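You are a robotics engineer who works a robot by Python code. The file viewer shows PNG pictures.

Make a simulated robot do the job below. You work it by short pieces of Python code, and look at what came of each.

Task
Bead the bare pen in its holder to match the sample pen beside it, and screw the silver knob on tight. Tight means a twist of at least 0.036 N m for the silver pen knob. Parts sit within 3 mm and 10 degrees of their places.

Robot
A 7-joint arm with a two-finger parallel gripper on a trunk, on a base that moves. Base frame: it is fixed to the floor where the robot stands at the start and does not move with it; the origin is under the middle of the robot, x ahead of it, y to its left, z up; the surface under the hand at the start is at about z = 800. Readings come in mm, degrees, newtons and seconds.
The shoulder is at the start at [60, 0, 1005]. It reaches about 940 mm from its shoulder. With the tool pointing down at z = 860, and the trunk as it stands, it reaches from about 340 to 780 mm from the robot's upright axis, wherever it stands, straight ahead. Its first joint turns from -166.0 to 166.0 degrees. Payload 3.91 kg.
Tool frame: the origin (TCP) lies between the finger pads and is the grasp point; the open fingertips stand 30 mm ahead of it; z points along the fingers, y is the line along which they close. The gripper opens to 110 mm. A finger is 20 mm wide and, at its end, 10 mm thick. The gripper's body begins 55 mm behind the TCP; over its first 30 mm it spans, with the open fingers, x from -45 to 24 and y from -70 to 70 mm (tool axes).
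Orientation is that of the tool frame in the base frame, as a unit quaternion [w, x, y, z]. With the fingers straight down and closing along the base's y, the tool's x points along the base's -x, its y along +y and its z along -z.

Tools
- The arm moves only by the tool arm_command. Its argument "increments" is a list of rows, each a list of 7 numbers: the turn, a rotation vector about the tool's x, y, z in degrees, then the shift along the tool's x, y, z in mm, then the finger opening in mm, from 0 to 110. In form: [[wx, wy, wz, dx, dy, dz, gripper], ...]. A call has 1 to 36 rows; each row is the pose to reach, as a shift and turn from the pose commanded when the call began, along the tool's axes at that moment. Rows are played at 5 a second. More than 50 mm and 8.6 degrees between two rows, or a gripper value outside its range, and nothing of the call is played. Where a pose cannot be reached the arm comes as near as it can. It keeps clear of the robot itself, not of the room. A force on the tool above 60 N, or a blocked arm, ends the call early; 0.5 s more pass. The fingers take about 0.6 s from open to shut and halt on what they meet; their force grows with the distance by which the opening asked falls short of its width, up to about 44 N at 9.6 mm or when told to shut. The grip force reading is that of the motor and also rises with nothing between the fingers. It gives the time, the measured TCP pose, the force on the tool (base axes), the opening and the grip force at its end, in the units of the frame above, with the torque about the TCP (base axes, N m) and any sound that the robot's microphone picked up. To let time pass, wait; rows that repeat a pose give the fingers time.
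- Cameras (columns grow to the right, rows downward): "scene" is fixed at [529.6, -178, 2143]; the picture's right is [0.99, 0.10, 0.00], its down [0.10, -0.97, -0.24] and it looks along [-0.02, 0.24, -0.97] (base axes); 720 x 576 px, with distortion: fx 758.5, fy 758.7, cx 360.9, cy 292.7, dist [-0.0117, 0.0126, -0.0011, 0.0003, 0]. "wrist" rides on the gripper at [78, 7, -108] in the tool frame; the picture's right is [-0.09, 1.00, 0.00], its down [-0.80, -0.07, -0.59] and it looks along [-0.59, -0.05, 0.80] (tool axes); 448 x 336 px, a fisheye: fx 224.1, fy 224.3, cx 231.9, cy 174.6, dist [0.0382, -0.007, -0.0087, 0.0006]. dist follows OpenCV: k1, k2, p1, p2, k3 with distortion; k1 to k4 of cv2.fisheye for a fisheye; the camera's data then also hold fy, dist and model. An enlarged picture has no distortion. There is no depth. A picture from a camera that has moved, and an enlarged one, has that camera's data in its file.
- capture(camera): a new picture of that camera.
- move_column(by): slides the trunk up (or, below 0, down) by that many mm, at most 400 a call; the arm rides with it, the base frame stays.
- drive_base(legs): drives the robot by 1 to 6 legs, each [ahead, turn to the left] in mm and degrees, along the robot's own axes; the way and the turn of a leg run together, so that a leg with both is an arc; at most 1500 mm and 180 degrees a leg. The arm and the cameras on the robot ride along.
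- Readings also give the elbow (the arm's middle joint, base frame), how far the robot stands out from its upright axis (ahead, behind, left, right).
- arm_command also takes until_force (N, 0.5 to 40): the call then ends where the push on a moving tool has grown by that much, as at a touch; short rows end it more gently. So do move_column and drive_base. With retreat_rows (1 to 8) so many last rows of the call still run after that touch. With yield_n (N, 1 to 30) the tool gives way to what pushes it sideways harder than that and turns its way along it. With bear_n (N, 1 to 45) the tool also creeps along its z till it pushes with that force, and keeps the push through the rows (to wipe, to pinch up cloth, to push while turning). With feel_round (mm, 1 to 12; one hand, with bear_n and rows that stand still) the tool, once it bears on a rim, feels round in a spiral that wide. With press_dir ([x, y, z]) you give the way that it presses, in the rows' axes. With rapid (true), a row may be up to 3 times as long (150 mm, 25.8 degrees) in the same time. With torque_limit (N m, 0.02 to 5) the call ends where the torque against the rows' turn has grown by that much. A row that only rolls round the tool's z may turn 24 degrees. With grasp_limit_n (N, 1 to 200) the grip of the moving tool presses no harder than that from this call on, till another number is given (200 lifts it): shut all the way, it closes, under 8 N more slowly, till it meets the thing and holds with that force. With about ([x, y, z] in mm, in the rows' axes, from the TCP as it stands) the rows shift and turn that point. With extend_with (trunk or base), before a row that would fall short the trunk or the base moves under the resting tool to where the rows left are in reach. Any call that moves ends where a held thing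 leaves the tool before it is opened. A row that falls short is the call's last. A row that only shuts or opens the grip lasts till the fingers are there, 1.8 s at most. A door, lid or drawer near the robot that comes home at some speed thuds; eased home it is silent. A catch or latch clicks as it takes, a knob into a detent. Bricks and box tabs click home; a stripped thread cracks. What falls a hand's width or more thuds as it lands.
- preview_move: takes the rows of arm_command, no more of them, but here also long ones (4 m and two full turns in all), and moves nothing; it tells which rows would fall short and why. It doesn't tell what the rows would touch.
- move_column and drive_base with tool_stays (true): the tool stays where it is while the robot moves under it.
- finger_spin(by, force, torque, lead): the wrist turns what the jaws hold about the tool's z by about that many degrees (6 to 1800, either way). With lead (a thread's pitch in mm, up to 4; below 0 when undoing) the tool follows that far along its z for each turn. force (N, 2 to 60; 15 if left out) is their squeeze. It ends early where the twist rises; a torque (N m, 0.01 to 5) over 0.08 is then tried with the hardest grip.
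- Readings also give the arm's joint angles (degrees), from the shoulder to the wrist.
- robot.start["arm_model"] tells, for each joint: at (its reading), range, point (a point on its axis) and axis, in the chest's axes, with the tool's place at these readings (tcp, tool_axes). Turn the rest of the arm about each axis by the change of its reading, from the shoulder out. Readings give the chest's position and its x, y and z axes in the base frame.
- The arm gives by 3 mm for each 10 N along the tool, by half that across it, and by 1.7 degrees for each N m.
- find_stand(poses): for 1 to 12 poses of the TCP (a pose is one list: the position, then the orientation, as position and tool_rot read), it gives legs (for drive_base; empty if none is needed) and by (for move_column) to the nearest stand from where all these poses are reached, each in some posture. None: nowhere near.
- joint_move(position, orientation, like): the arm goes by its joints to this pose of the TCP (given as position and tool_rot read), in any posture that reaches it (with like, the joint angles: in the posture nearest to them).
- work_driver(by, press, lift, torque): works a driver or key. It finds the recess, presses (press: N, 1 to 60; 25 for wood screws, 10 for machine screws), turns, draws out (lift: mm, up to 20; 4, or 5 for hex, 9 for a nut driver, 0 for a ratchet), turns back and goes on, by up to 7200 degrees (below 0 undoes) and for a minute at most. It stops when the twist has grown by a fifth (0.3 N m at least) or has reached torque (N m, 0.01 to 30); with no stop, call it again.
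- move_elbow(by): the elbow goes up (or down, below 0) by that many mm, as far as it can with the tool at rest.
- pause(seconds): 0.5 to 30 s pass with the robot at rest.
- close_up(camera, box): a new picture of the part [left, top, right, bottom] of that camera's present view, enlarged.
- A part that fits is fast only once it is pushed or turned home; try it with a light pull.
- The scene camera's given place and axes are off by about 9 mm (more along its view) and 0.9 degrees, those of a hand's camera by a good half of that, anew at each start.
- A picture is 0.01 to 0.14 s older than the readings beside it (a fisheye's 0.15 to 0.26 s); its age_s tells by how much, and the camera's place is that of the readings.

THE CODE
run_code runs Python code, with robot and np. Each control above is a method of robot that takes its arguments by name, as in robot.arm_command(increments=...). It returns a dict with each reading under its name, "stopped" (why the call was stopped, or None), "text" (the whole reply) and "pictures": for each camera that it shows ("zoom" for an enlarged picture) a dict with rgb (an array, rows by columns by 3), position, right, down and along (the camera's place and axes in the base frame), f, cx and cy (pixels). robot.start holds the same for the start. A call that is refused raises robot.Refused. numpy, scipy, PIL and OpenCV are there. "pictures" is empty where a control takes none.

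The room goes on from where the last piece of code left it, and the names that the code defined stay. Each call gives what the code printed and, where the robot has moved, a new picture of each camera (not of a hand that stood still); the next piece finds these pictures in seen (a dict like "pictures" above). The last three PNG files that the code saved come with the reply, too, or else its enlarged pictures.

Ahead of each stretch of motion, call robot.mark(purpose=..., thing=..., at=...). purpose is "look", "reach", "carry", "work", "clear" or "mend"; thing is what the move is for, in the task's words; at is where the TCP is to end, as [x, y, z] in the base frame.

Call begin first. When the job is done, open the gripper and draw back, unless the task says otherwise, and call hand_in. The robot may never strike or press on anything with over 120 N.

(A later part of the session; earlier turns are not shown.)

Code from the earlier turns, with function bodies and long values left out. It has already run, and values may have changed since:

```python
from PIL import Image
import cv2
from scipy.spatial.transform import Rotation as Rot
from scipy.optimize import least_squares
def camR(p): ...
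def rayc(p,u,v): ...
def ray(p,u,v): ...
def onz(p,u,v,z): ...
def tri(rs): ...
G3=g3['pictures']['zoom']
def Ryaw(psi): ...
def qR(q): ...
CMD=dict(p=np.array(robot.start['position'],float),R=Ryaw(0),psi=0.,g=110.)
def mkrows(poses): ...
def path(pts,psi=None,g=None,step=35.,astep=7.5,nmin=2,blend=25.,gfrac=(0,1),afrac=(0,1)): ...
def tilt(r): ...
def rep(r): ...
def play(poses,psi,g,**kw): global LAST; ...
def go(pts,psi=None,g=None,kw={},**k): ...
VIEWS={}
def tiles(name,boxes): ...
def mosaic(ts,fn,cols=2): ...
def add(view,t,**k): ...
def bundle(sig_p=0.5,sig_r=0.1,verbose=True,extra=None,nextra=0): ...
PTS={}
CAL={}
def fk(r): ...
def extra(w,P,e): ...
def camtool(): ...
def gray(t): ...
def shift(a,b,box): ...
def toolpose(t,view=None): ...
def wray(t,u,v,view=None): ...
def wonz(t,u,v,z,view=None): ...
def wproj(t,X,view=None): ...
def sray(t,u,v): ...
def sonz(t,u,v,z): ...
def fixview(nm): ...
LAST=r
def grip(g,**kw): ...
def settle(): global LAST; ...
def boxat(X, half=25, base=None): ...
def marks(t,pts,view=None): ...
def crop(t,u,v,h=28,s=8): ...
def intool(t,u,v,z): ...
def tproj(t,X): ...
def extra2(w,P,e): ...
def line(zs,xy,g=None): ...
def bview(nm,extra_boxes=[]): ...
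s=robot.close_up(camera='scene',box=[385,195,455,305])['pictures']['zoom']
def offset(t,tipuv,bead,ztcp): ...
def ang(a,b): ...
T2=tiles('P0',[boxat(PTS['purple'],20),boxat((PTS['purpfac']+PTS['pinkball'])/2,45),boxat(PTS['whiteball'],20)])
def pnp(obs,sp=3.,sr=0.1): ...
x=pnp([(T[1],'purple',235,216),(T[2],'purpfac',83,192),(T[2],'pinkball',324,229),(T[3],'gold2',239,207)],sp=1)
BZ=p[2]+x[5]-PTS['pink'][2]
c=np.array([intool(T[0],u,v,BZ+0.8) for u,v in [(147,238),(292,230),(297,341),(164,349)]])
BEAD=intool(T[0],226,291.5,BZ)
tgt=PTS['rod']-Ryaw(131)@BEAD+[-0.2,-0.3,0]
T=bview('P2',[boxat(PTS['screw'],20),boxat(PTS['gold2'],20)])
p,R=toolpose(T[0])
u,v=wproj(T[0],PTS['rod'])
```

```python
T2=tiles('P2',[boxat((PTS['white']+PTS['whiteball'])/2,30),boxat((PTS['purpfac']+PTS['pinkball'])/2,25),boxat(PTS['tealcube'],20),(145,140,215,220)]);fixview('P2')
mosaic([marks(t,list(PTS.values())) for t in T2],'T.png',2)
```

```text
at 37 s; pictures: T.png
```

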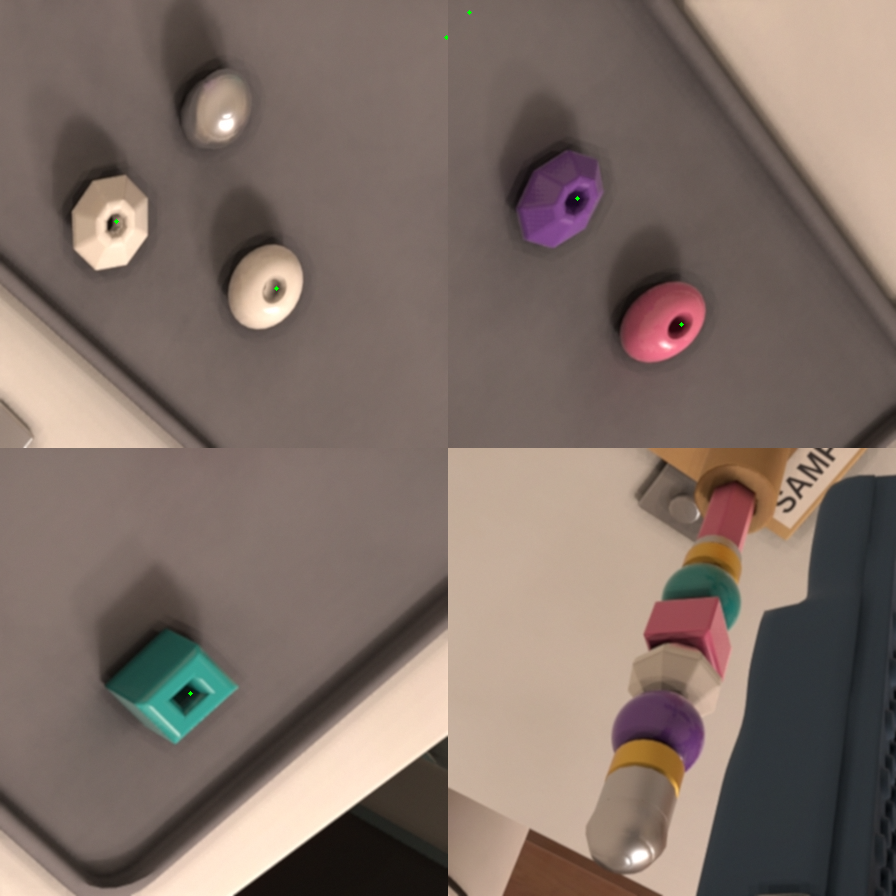

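```python
x=pnp([(T[1],'screw',209,245),(T[2],'gold2',215,49),(T2[0],'white',116,224),(T2[0],'whiteball',274.5,290),(T2[1],'purpfac',129,201),(T2[1],'pinkball',232,327),(T2[2],'tealcube',189,248)],sp=0.6)
print(p+x[3:])
c=np.array([intool(T[0],u,v,z) for u,v,z in [(152,171,BZ+13.2),(288,162,BZ+13.2),(150,226,BZ+.8),(292,218,BZ+.8),(297,339,BZ+.8),(165,348,BZ+.8)]]);print(c)
BEAD=intool(T[0],226,291.5,BZ)
xy=offset(T[0],(212.3,142.2),BEAD,p[2]+x[5]);print(xy)
mosaic([crop(T[0],226,270,110,4)],'T.png',1)
```

```text
pnp [-0.04 -0.02  0.    0.13 -0.27 -0.12] cost 0.8684290221051886
[ 588.28  177.06 1018.25]
[[ 7.47 -7.1  32.68]
 [ 7.41  6.91 32.68]
 [ 8.24 -6.77 20.28]
 [ 8.05  6.86 20.28]
 [-6.08  6.66 20.28]
 [-6.14 -6.76 20.28]]
rod in tool [ 1.22 -1.43 50.13] bead [ 0.72 -0.03 19.48] shift [1.38 0.54]
[589.93 179.52]
at 37 s; pictures: T.png
```

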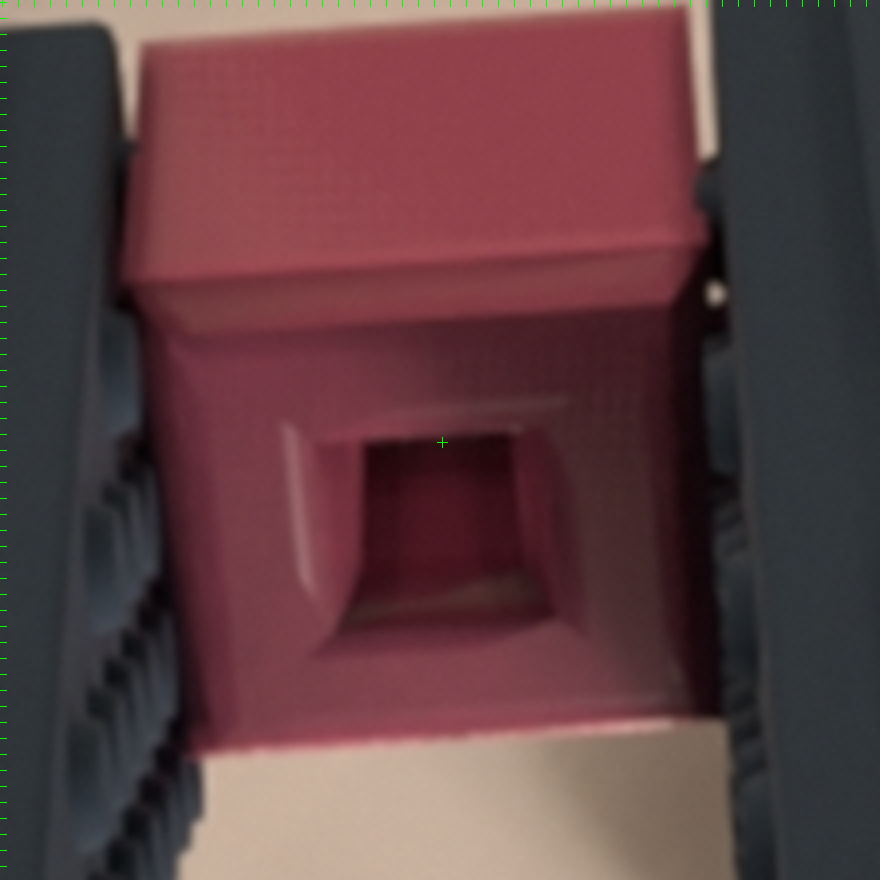

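```python
CAL['V']['P2']=x
print('scene tip after spacer',sonz(s,346,345,968.13),'start',sonz(G3,370,93.5,968.13))
t=tiles('P2',[(208,78,254,124)])[0];fixview('P2')
th=np.linspace(0,2*np.pi,24,endpoint=False)
def ring(c,r): return [np.array(c)+[r*np.cos(a),r*np.sin(a),0] for a in th]
C=PTS['collar']
im=cv2.resize(t['rgb'],None,fx=2,fy=2,interpolation=cv2.INTER_CUBIC)
for X in ring(C,6.6)+[C+[0,0,dz] for dz in range(0,80,5)]:
    u,v=wproj(t,X,'P2');cv2.circle(im,(int(2*u+1),int(2*v+1)),2,(0,255,0),-1)
Image.fromarray(im).save('T.png')
sc=robot.close_up(camera='scene',box=[392,252,442,302])['pictures']['zoom']
mosaic([sc,G3],'sc.png')
```

```text
scene tip after spacer [588.37 177.83 968.13] start [589.18 178.72 968.13]
at 37 s; pictures: T.png, sc.png
```

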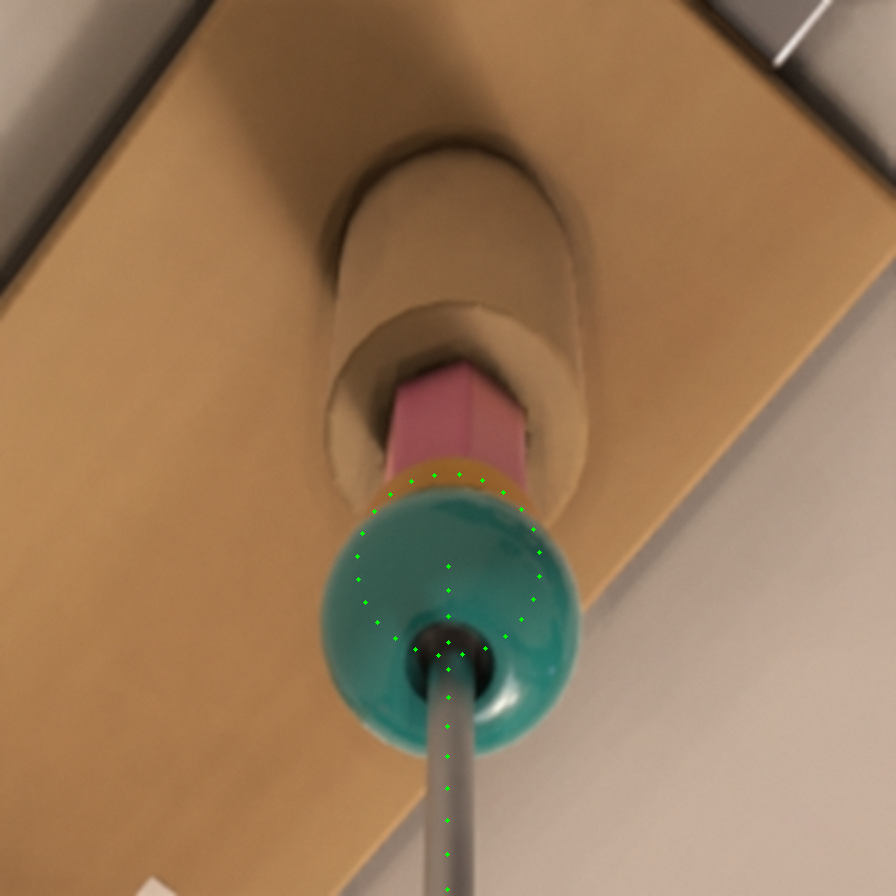

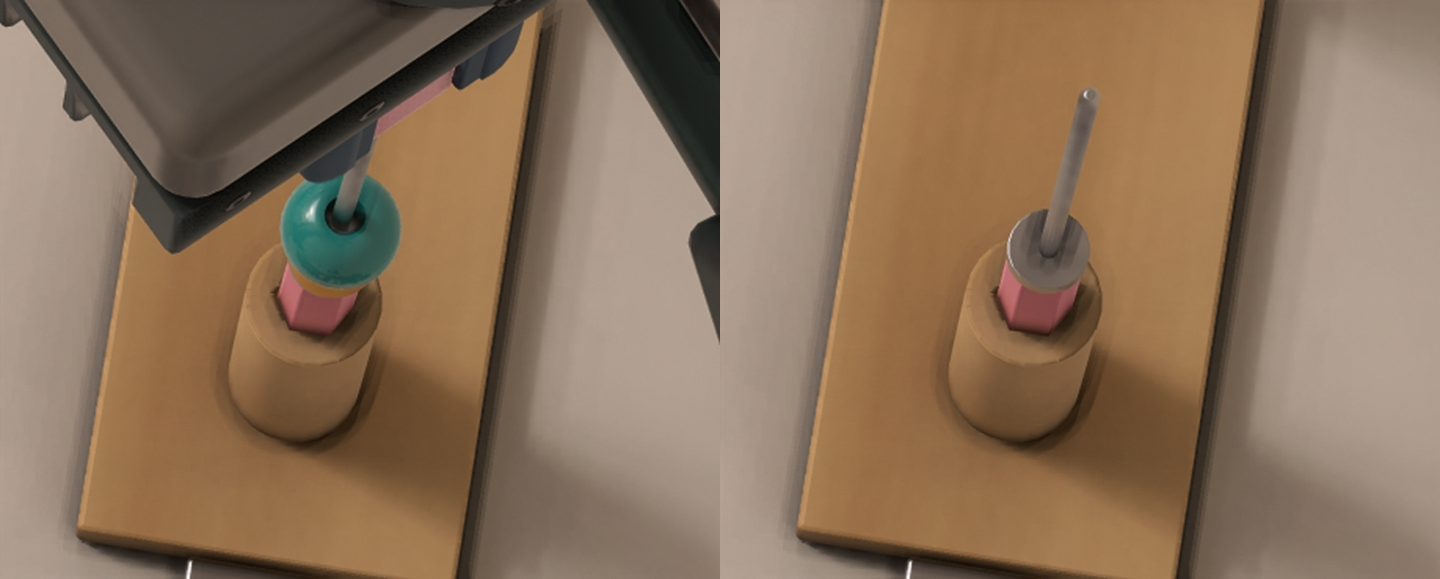

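```python
TIP=p+x[3:]+R@intool(T[0],212.3,142.2,50.13);print(TIP)
r=play(line([1011,1006.5,1005],xy),131,0)
settle()
T=bview('P3',[boxat(PTS['screw'],20),boxat((PTS['white']+PTS['whiteball'])/2,30),boxat((PTS['purpfac']+PTS['pinkball'])/2,25),boxat(PTS['tealcube'],20)]);p,R=toolpose(T[0]);print(p)
def track(n,tnew,view0,t0,uv0,h=22):
    # template match of landmark n from an earlier tile, scaled
    u,v=wproj(tnew,PTS[n]);sc=(tnew['f']/np.linalg.norm(tnew['position']-PTS[n]))/(t0['f']/np.linalg.norm(t0['position']-PTS[n]))
    M=np.array([[sc,0,h-sc*uv0[0]],[0,sc,h-sc*uv0[1]]]);tp=cv2.warpAffine(gray(t0),M,(2*h+1,2*h+1))
    W=25;win=cv2.getRectSubPix(gray(tnew),(2*(h+W)+1,2*(h+W)+1),(float(u),float(v)))
    m=cv2.matchTemplate(win,tp,cv2.TM_CCOEFF_NORMED);j,i=np.unravel_index(m.argmax(),m.shape)
    sx=0.5*(m[j,i-1]-m[j,i+1])/(m[j,i-1]-2*m[j,i]+m[j,i+1]);sy=0.5*(m[j-1,i]-m[j+1,i])/(m[j-1,i]-2*m[j,i]+m[j+1,i])
    print(n,(u,v),i+sx-W,j+sy-W,m.max());return (tnew,n,u+i+sx-W,v+j+sy-W)
V2=VIEWS['P2']['tiles']
ob=[track('screw',T[1],'P2',V2[1],(209,245),40),track('white',T[2],'P2',T2[0],(116,224)),track('whiteball',T[2],'P2',T2[0],(274.5,290)),track('purpfac',T[3],'P2',T2[1],(129,201)),track('pinkball',T[3],'P2',T2[1],(232,327)),track('tealcube',T[4],'P2',T2[2],(189,248))]
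x3=pnp(ob,sp=0.8);print(p+x3[3:],'bead',p+x3[3:]+R@BEAD,'tip',TIP)
mosaic([T[0]],'T.png',1)
```

```text
[590.1  177.12 968.12]
t 37.7 pos [590.6, 179.5, 1006.7] cmd [ 589.93  179.52 1005.  ] yaw/tilt (np.float64(130.81799899694803), array([ 0., -0.])) F [0.5, 0.1, -0.1] M [0.03, -0.01, -0.02] gap 13.6 gf 15.0 stopped None
t 38.2 pos [590.7, 179.4, 1006.8] cmd [ 589.93  179.52 1005.  ] yaw/tilt (np.float64(130.81799899694803), array([ 0., -0.])) F [0.2, 0.5, -0.3] M [-0.01, 0.01, 0.04] gap 13.6 gf 14.4 stopped None
[ 589.67  178.92 1006.22]
screw (np.float64(214.40508820105003), np.float64(229.90369851911998)) -2.4284906089305878 5.925542540848255 0.9933632
white (np.float64(114.90693768726953), np.float64(220.75656207773216)) -2.247431203722954 4.085408329963684 0.99272525
whiteball (np.float64(278.582851390016), np.float64(289.4154268783776)) -3.2046206444501877 3.4162223041057587 0.9922887
purpfac (np.float64(130.5714622574261), np.float64(192.05470757790522)) -3.590700089931488 4.416018337011337 0.99203944
pinkball (np.float64(231.99187732913742), np.float64(318.03919227737254)) -4.469427555799484 4.602317363023758 0.9930113
tealcube (np.float64(195.38737652742202), np.float64(232.2981445078425)) -5.182033061981201 3.863811492919922 0.9973921
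pnp [-0.05 -0.    0.03  0.14 -0.58  0.21] cost 0.8696014422798222
[ 589.81  178.34 1006.43] bead [590.29 177.89 986.95] tip [590.1  177.12 968.12]
at 38 s; pictures: scene, wrist, T.png
```

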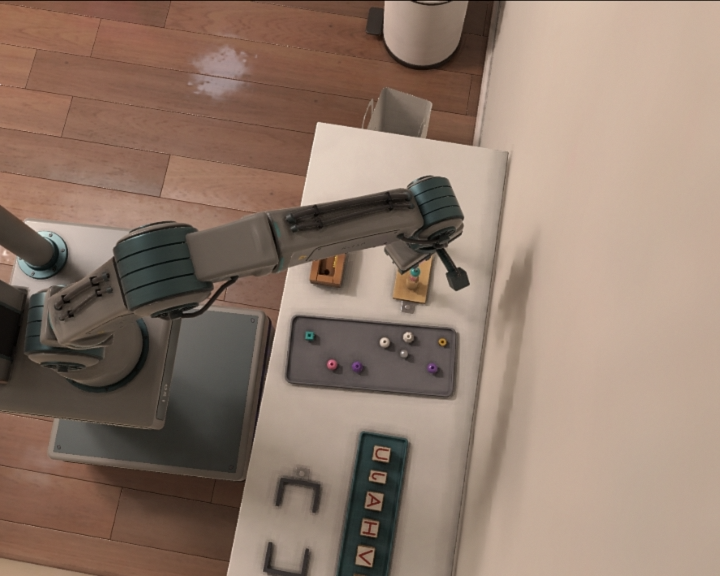

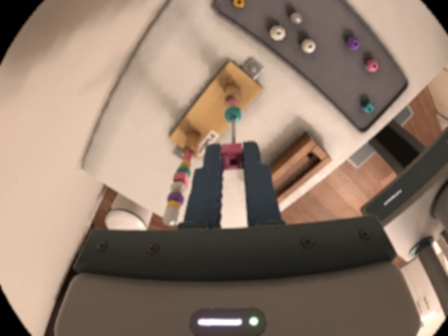

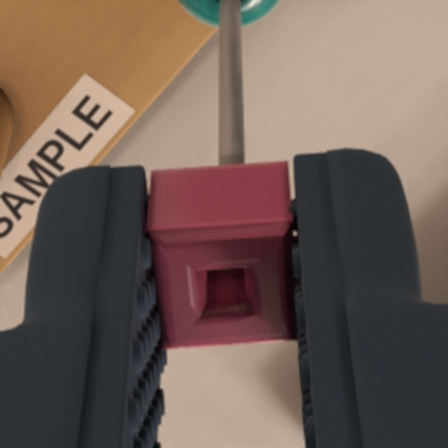

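```python
def thread(xy0,xy1,zs,zb0=992,**kw):
    zb1=zs[-1];poses=[]
    for z in zs:
        a=np.clip((zb0-z)/max(zb0-zb1,1e-6),0,1);q=np.array(xy0)*(1-a)+np.array(xy1)*a
        poses.append((np.array([q[0],q[1],z]),CMD['R'],CMD['g']))
    return play(poses,CMD['psi'],CMD['g'],until_force=4,**kw)
r=thread((589.75,179.0),(589.1,179.6),[1002,999,996,991,982,972,962,952,946,942])
t=tiles('P4',[(200,120,265,185)])[0];print(fk(LAST))
mosaic([t],'T.png',1)
```

```text
t 41.5 pos [589.0, 178.5, 942.1] cmd [589.1 179.6 942. ] yaw/tilt (np.float64(130.81799899694803), array([ 0., -0.])) F [1.1, -0.1, -0.1] M [0.01, 0.02, -0.03] gap 13.6 gf 14.3 stopped None
[588.64 178.86 942.05]
at 42 s; pictures: scene, wrist, T.png
```

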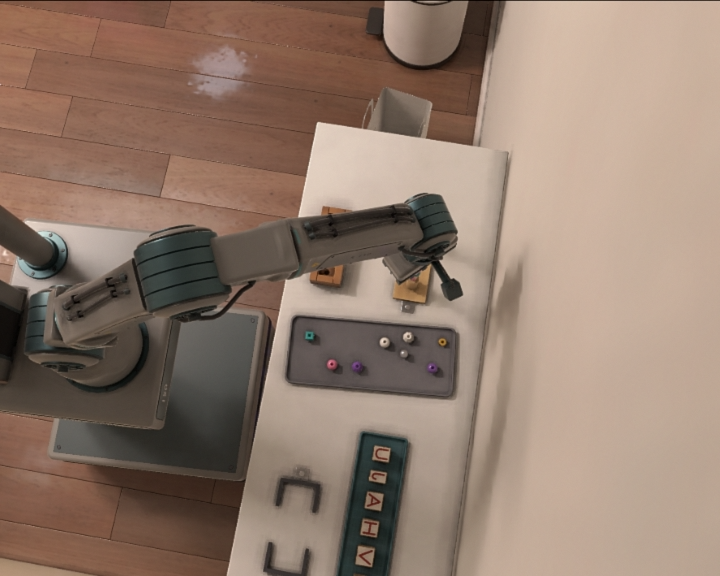

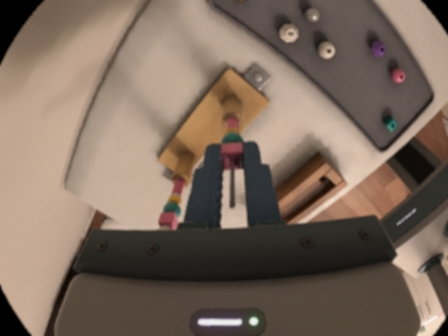

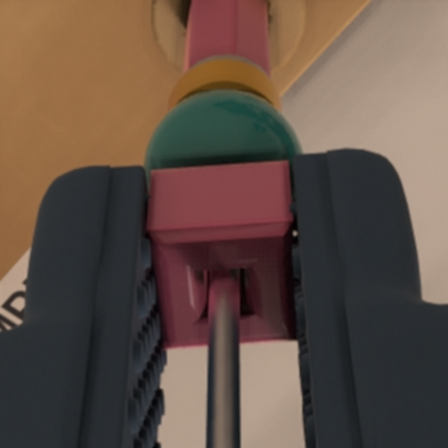

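```python
robot.mark(purpose='clear',thing='pink cube bead',at=[612,153,957])
r=grip(28)
robot.mark(purpose='reach',thing='white faceted bead',at=[592.1,80,837])
r=go([[614,151,955],[592.1,80,900],[592.1,80,837]],psi=90,afrac=(0.15,0.75),blend=25)
T=bview('W0');p,R=toolpose(T[0]);print(p,R.T@(PTS['white']-p),wproj(T[0],PTS['white']))
mosaic(T,'T.png',1)
```

```text
t 42.1 pos [588.6, 180.2, 942.7] cmd [589.1 179.6 942. ] yaw/tilt (np.float64(130.81799899694803), array([ 0., -0.])) F [-0.6, -0.2, 0.0] M [0.01, 0.02, 0.01] gap 28.5 gf 0.0 stopped None
t 44.9 pos [592.2, 78.1, 838.1] cmd [592.1  80.  837. ] yaw/tilt (np.float64(90.16162377303229), array([-0.16,  0.32])) F [0.6, 0.4, -0.3] M [0.01, 0.02, 0.0] gap 28.5 gf 0.0 stopped None
[592.26  79.28 838.19] [-0.66  0.04 18.62] [227.79 307.94]
at 45 s; pictures: scene, wrist, T.png
```

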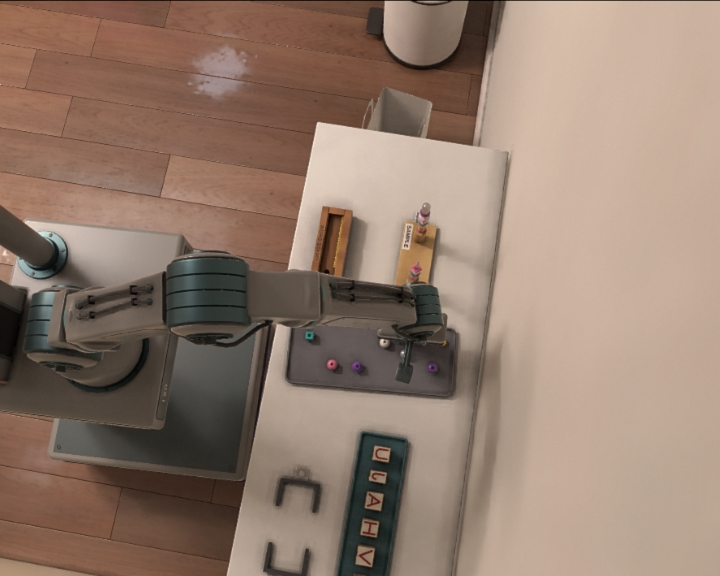

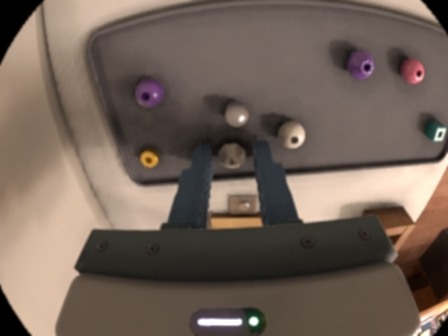

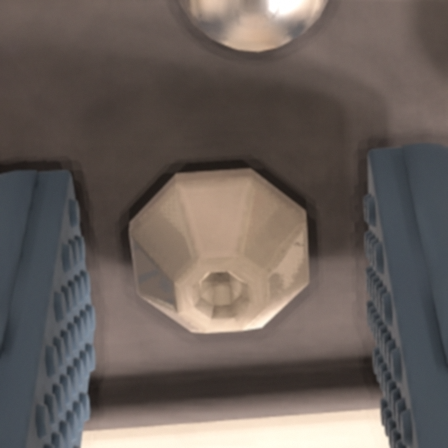

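```python
r=grip(0)
T=bview('W1',[boxat(PTS['purple'],20),boxat((PTS['purpfac']+PTS['pinkball'])/2,40),boxat(PTS['gold2'],20),boxat(PTS['whiteball'],20),boxat([586.8,49.3,815],20)])
p,R=toolpose(T[0]);print(p,R.T@(PTS['white']-p),wproj(T[0],PTS['white']))
mosaic([marks(t,list(PTS.values())) for t in T],'T.png',3)
sc=robot.close_up(camera='scene',box=[392,252,442,302])['pictures']['zoom']
mosaic([sc],'sc.png',1)
```

```text
t 46.1 pos [592.1, 78.1, 837.8] cmd [592.1  80.  837. ] yaw/tilt (np.float64(90.16162377303229), array([-0.16,  0.32])) F [0.5, 0.3, 0.3] M [0.0, 0.02, -0.05] gap 17.7 gf 13.0 stopped None
[592.18  79.71 838.14] [-0.25 -0.04 18.57] [226.71 304.78]
at 46 s; pictures: scene, wrist, T.png, sc.png
```

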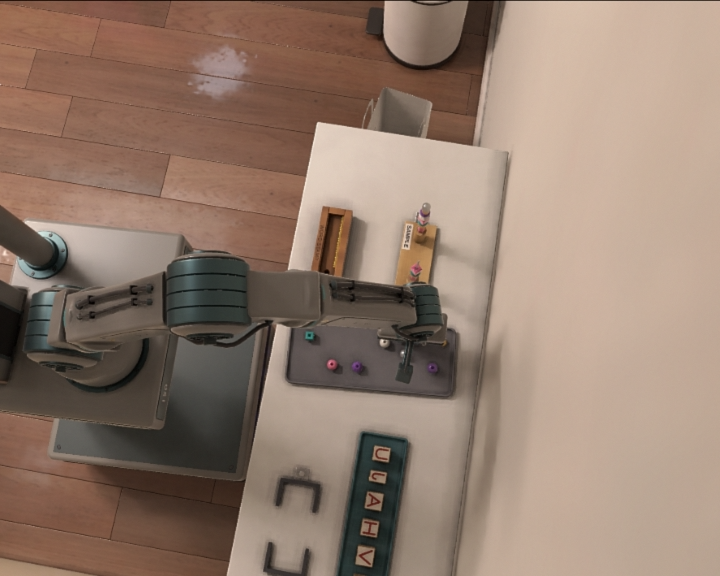

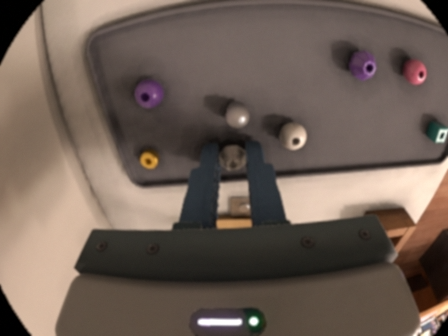

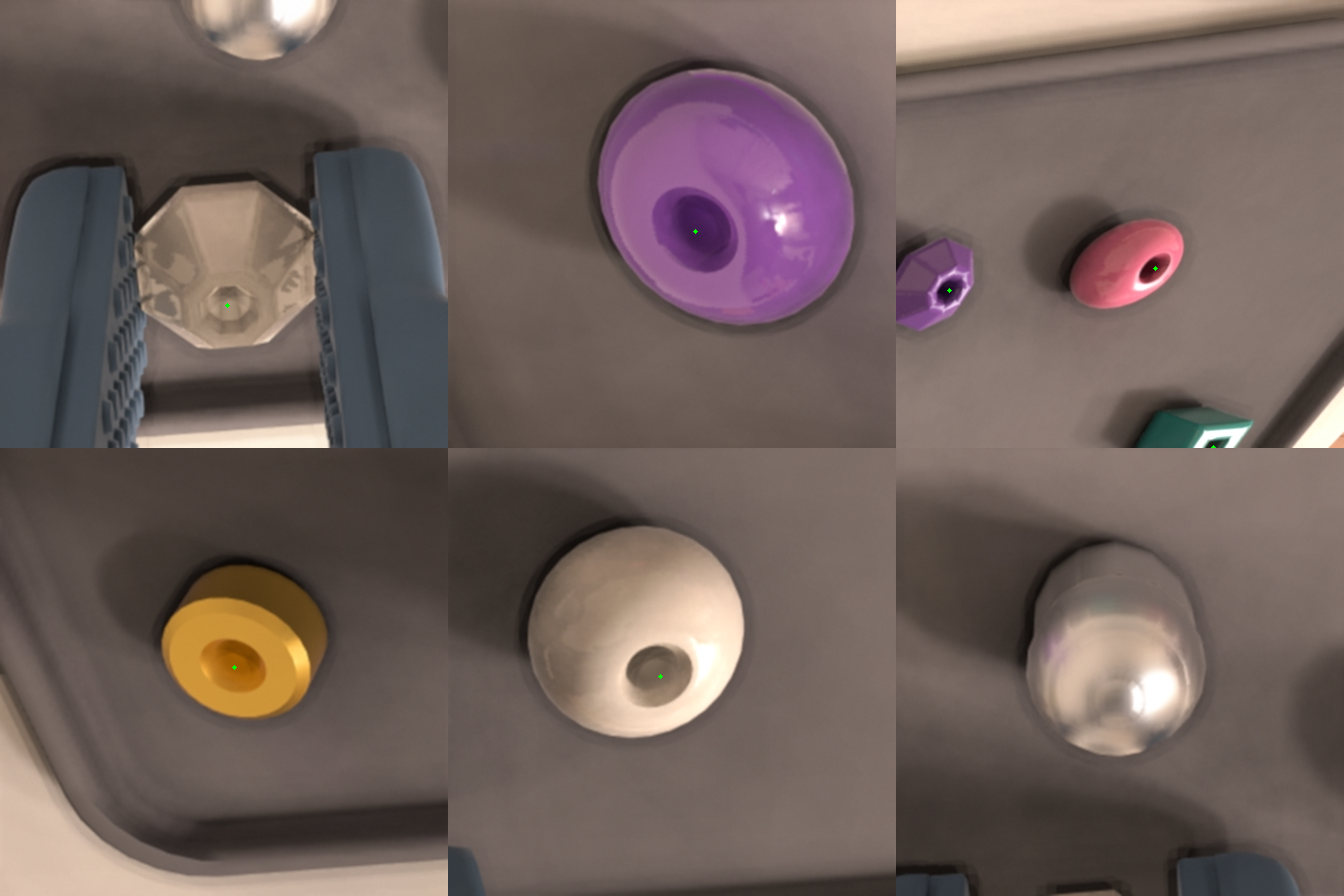

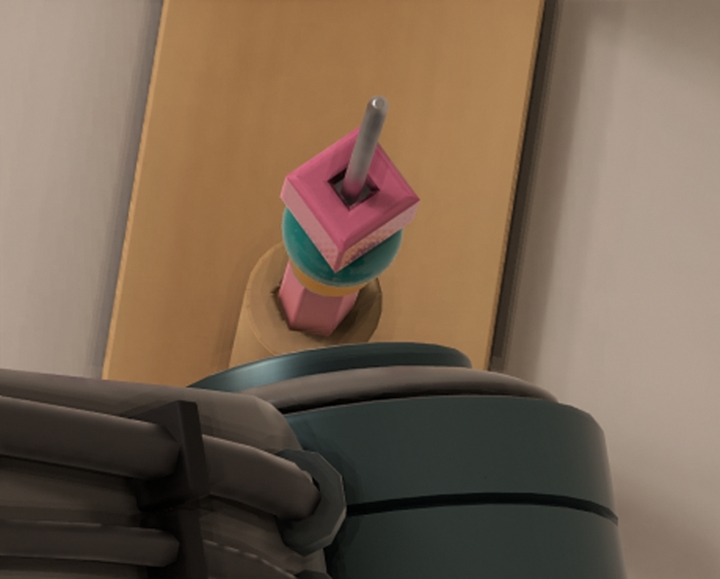

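```python
x=pnp([(T[1],'purple',246.5,230),(T[2],'purpfac',53,290),(T[2],'pinkball',258.5,269),(T[3],'gold2',233,218),(T[4],'whiteball',211,228)],sp=1);CAL['V']['W1']=x
BZ=p[2]+x[5]-PTS['white'][2];print(BZ)
BEAD=intool(T[0],228.5,307,BZ);print(BEAD)
TIP=sonz(sc,378.5,102,968.13);print(TIP)
robot.mark(purpose='carry',thing='white faceted bead',at=[590,178,957])
tgt=TIP-Ryaw(109)@BEAD+[0,0.6,0];print(tgt)
r=go([[592,83,900],[tgt[0]+0.5,138,1015],[tgt[0],tgt[1],1017.5]],psi=109,afrac=(0.2,0.85),blend=35);settle()
T=bview('W2',[boxat(PTS['screw'],20),boxat(PTS['gold2'],20),boxat(PTS['whiteball'],20),boxat(PTS['tealcube'],20)]);p,R=toolpose(T[0]);u,v=wproj(T[0],TIP);print(p,u,v)
mosaic([T[0],crop(T[0],round(u),round(v))]+[marks(t,list(PTS.values())) for t in T[1:]],'T.png',3)
```

```text
pnp [-0.   -0.01  0.03 -0.07  0.02  0.02] cost 0.503511398422107
18.5842792914342
[-0.53  0.12 18.58]
[590.48 177.62 968.13]
[590.77 177.75 986.71]
t 48.4 pos [590.4, 177.6, 1018.8] cmd [ 590.77  177.75 1017.5 ] yaw/tilt (np.float64(108.80473700356133), array([ 0., -0.])) F [0.2, 0.5, 0.5] M [0.0, 0.01, -0.01] gap 17.6 gf 13.7 stopped None
t 48.9 pos [590.6, 177.4, 1018.8] cmd [ 590.77  177.75 1017.5 ] yaw/tilt (np.float64(108.80479125768036), array([0.07, 0.09])) F [-0.4, -1.0, -0.1] M [0.0, 0.02, 0.02] gap 17.6 gf 13.7 stopped None
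[ 590.52  177.29 1017.86] 224.98927445532405 153.66363378547126
at 49 s; pictures: scene, wrist, T.png
```

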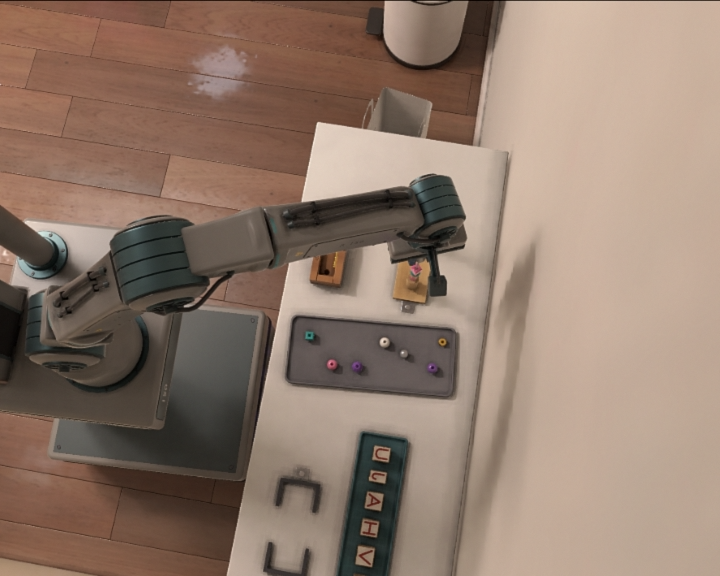

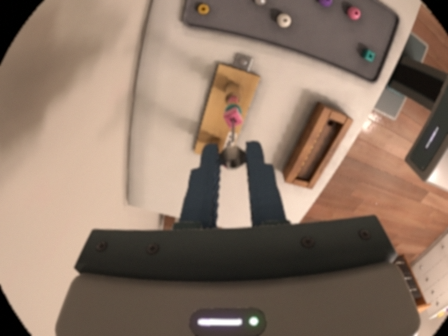

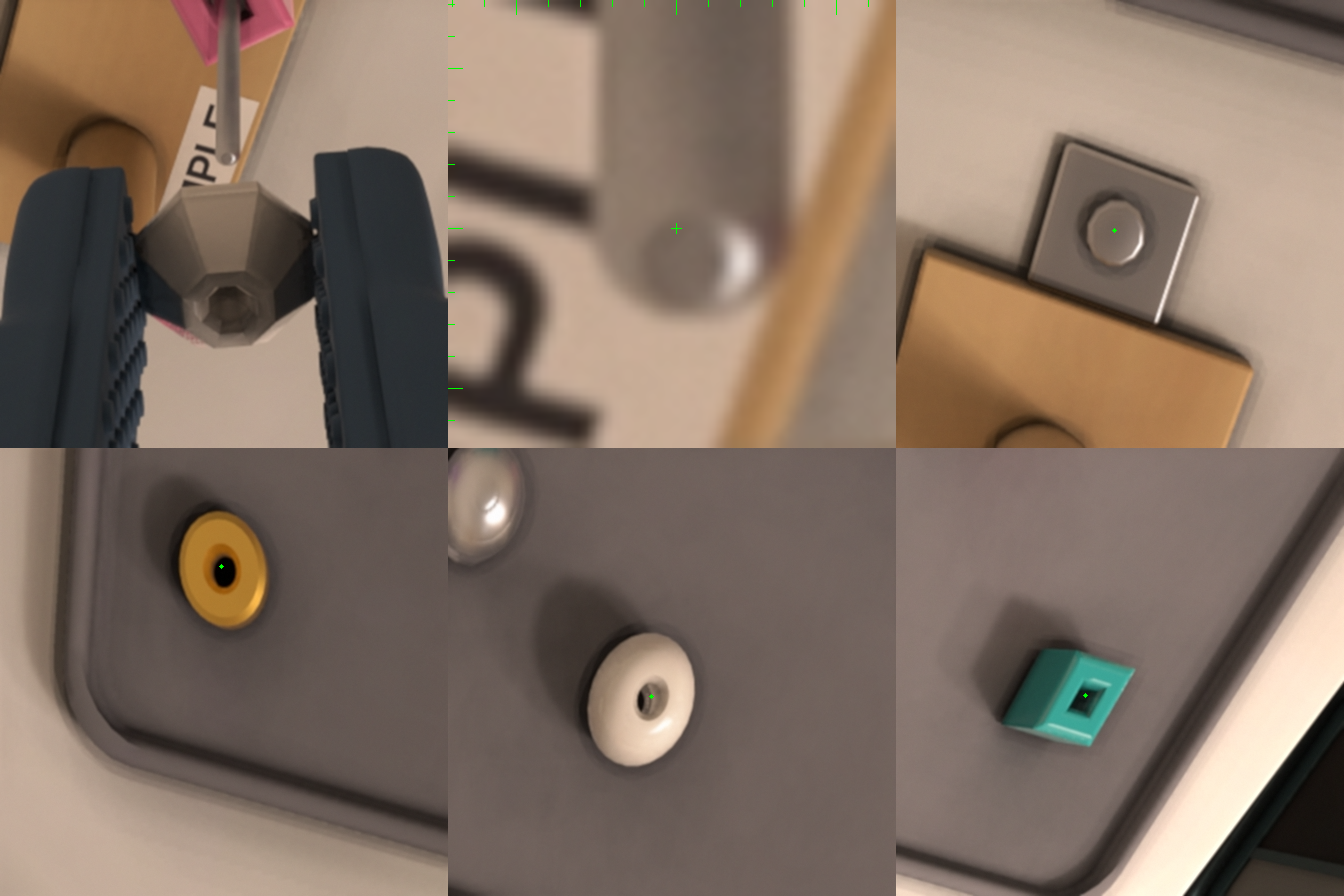

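```python
x=pnp([(T[1],'screw',219.5,233),(T[2],'gold2',222,120),(T[3],'whiteball',204,250),(T[4],'tealcube',191,250)],sp=0.6)
BEAD=intool(T[0],228.3,306,BZ)
xy=offset(T[0],(227,158.3),BEAD,p[2]+x[5]);print(xy)
r=thread(xy,xy+[-0.6,0.1],[1011,1006,1002,999,996,991,982,972,963,958,956])
t=tiles('W3',[(200,120,265,185)])[0];print(fk(LAST))
mosaic([t],'T.png',1)
```

```text
pnp [-0.02 -0.03  0.    0.14 -0.15 -0.24] cost 0.46604169583681804
rod in tool [-0.64  0.12 49.5 ] bead [-0.41  0.1  18.58] shift [-0.09  0.21]
[590.68 177.97]
t 52.1 pos [590.2, 178.7, 956.2] cmd [590.08 178.07 956.  ] yaw/tilt (np.float64(108.80479125768036), array([0.07, 0.09])) F [-0.1, -0.6, 0.6] M [0.02, 0.04, 0.04] gap 17.6 gf 13.0 stopped None
[589.38 177.6  957.08]
at 52 s; pictures: scene, wrist, T.png
```

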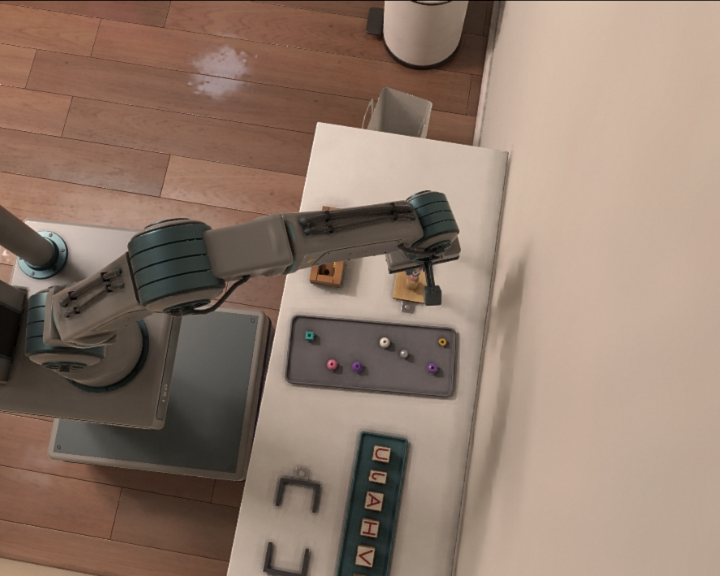

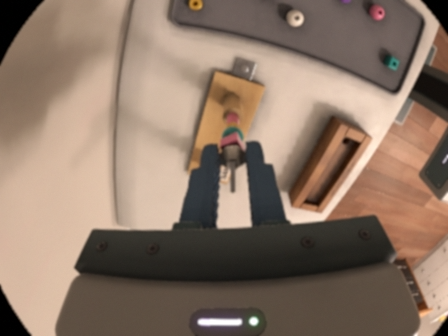

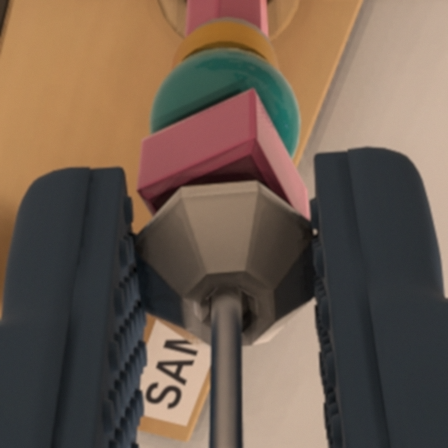

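```python
robot.mark(purpose='clear',thing='white faceted bead',at=[603,140,965])
r=grip(28)
robot.mark(purpose='reach',thing='purple round bead',at=[639.8,29.4,837])
r=go([[603,140,965],[639.8,29.4,890],[639.8,29.4,837]],psi=100,afrac=(0.2,0.75),blend=30)
T=bview('U0');p,R=toolpose(T[0]);print(p,R.T@(PTS['purple']-p),wproj(T[0],PTS['purple']))
mosaic(T,'T.png',1)
```

```text
t 52.8 pos [590.2, 178.9, 956.0] cmd [590.08 178.07 956.  ] yaw/tilt (np.float64(108.80473700356133), array([ 0., -0.])) F [1.0, -0.3, -0.4] M [-0.03, -0.01, -0.01] gap 27.6 gf 0.0 stopped None
t 55.0 pos [638.3, 29.5, 836.3] cmd [639.8  29.4 837. ] yaw/tilt (np.float64(100.13947085303444), array([-0.16, -0.01])) F [-0.2, 0.3, -0.5] M [0.01, -0.01, 0.01] gap 27.6 gf 0.1 stopped None
[638.55  29.12 836.99] [ 0.18 -1.35 17.6 ] [213.06 307.51]
at 55 s; pictures: scene, wrist, T.png
```

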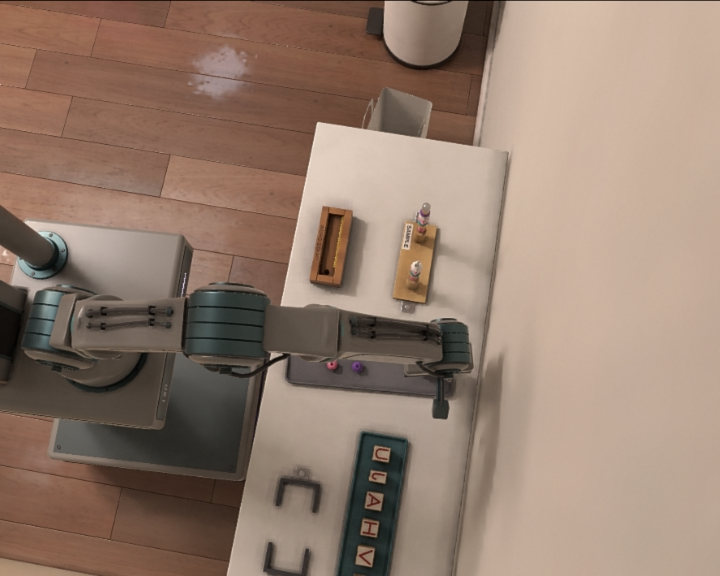

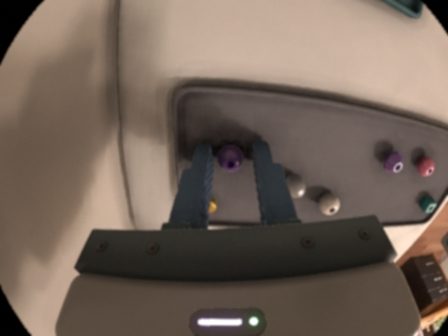

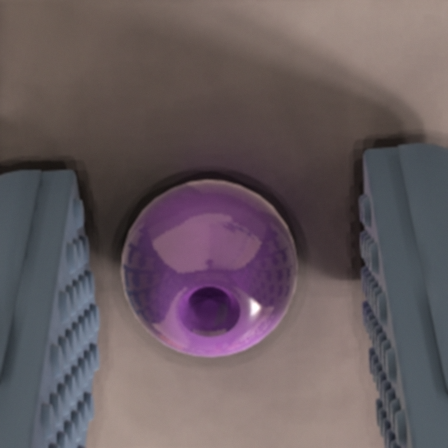

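```python
b=intool(T[0],210,268.5,17.6+7.4);print(b)
q=CMD['p']+CMD['R']@np.array([0,-1.4,0])
r=play([(q,CMD['R'],24),(q,CMD['R'],0)],CMD['psi'],0)
T=bview('U1',[boxat((PTS['purpfac']+PTS['pinkball'])/2,35),boxat(PTS['whiteball'],20),boxat(PTS['tealcube'],20)])
p,R=toolpose(T[0]);print(p,R.T@(PTS['purple']-p),wproj(T[0],PTS['purple']))
mosaic([marks(t,list(PTS.values())) for t in T],'T.png',2)
sc=robot.close_up(camera='scene',box=[392,252,442,302])['pictures']['zoom']
mosaic([sc],'sc.png',1)
```

```text
[ 0.03 -1.69 25.  ]
t 56.1 pos [640.2, 28.8, 836.0] cmd [641.18  29.64 837.  ] yaw/tilt (np.float64(100.13947085303444), array([-0.16, -0.01])) F [0.3, -0.2, 0.3] M [0.04, 0.02, 0.01] gap 16.5 gf 12.3 stopped None
[640.23  29.49 837.29] [ 0.25  0.38 17.9 ] [230.67 304.04]
at 56 s; pictures: scene, wrist, T.png, sc.png
```

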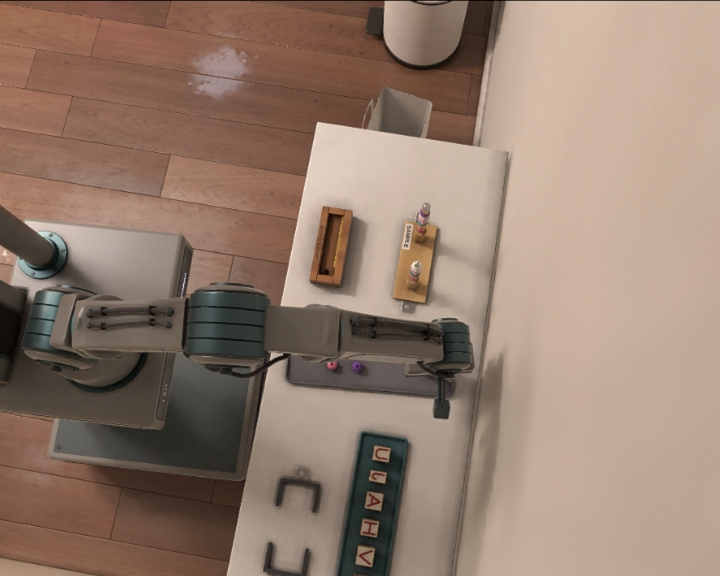

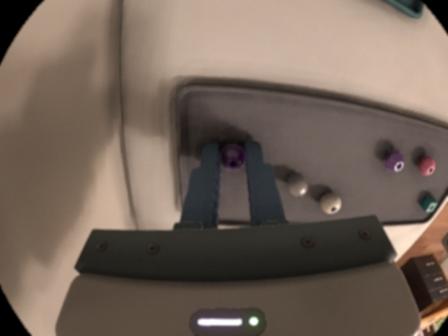

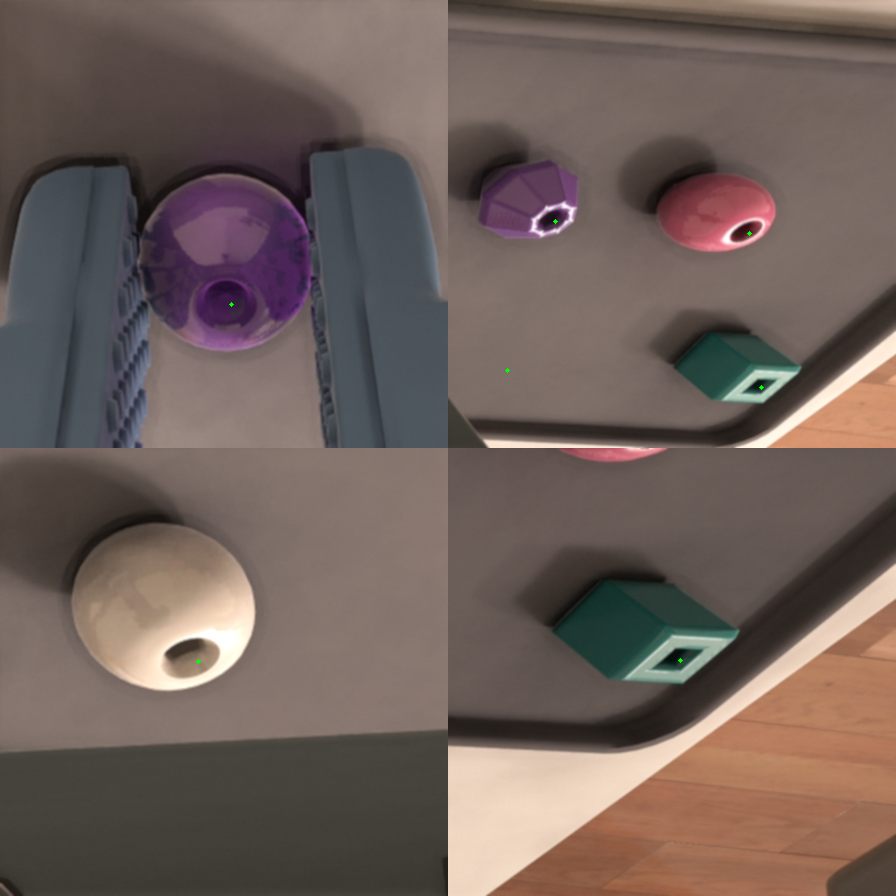

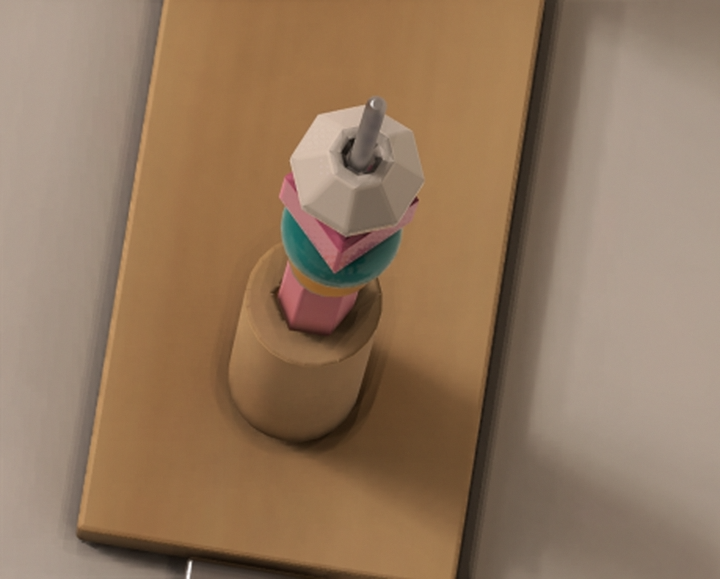

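```python
x=pnp([(T[1],'purpfac',105,219),(T[1],'pinkball',298,232),(T[2],'whiteball',192,210),(T[3],'tealcube',229,211)],sp=0.7);CAL['V']['U1']=x
BZ=p[2]+x[5]-PTS['purple'][2];print(BZ)
BEAD=intool(T[0],226,261.5,BZ+7.4);print(BEAD,intool(T[0],226.5,303,BZ))
TIP=sonz(sc,376,102,968.13);print(TIP)
robot.mark(purpose='carry',thing='purple round bead',at=[590,178,971])
tgt=TIP-Ryaw(100)@BEAD+[0,0.6,0];print(tgt)
r=go([[639,34,890],[tgt[0]+12,138,1015],[tgt[0],tgt[1],1017.5]],blend=40);settle()
T=bview('U2',[boxat(PTS['screw'],20),boxat(PTS['gold2'],20),boxat(PTS['whiteball'],20),boxat(PTS['tealcube'],20)]);p,R=toolpose(T[0]);u,v=wproj(T[0],TIP);print(p,u,v)
mosaic([T[0],crop(T[0],round(u),round(v))]+[marks(t,list(PTS.values())) for t in T[1:]],'T.png',3)
```

```text
pnp [ 0.01  0.01  0.02 -0.43  0.16  0.22] cost 0.5051134444812484
18.120091181693283
[ 0.41 -0.03 25.52] [ 0.26 -0.02 18.12]
[590.14 177.58 968.13]
[590.04 178.58 993.65]
t 58.7 pos [591.6, 176.4, 1016.2] cmd [ 590.04  178.58 1017.5 ] yaw/tilt (np.float64(100.13954739255057), array([-0.07, -0.09])) F [0.6, -0.4, 0.1] M [0.01, -0.01, 0.0] gap 16.5 gf 12.3 stopped None
t 59.2 pos [590.1, 176.8, 1016.8] cmd [ 590.04  178.58 1017.5 ] yaw/tilt (np.float64(100.13947085303444), array([-0.16, -0.01])) F [0.2, 0.6, -0.2] M [0.01, -0.02, -0.02] gap 16.5 gf 11.8 stopped None
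[ 589.96  178.36 1017.26] 223.33311125850534 148.08743396322257
at 59 s; pictures: scene, wrist, T.png
```

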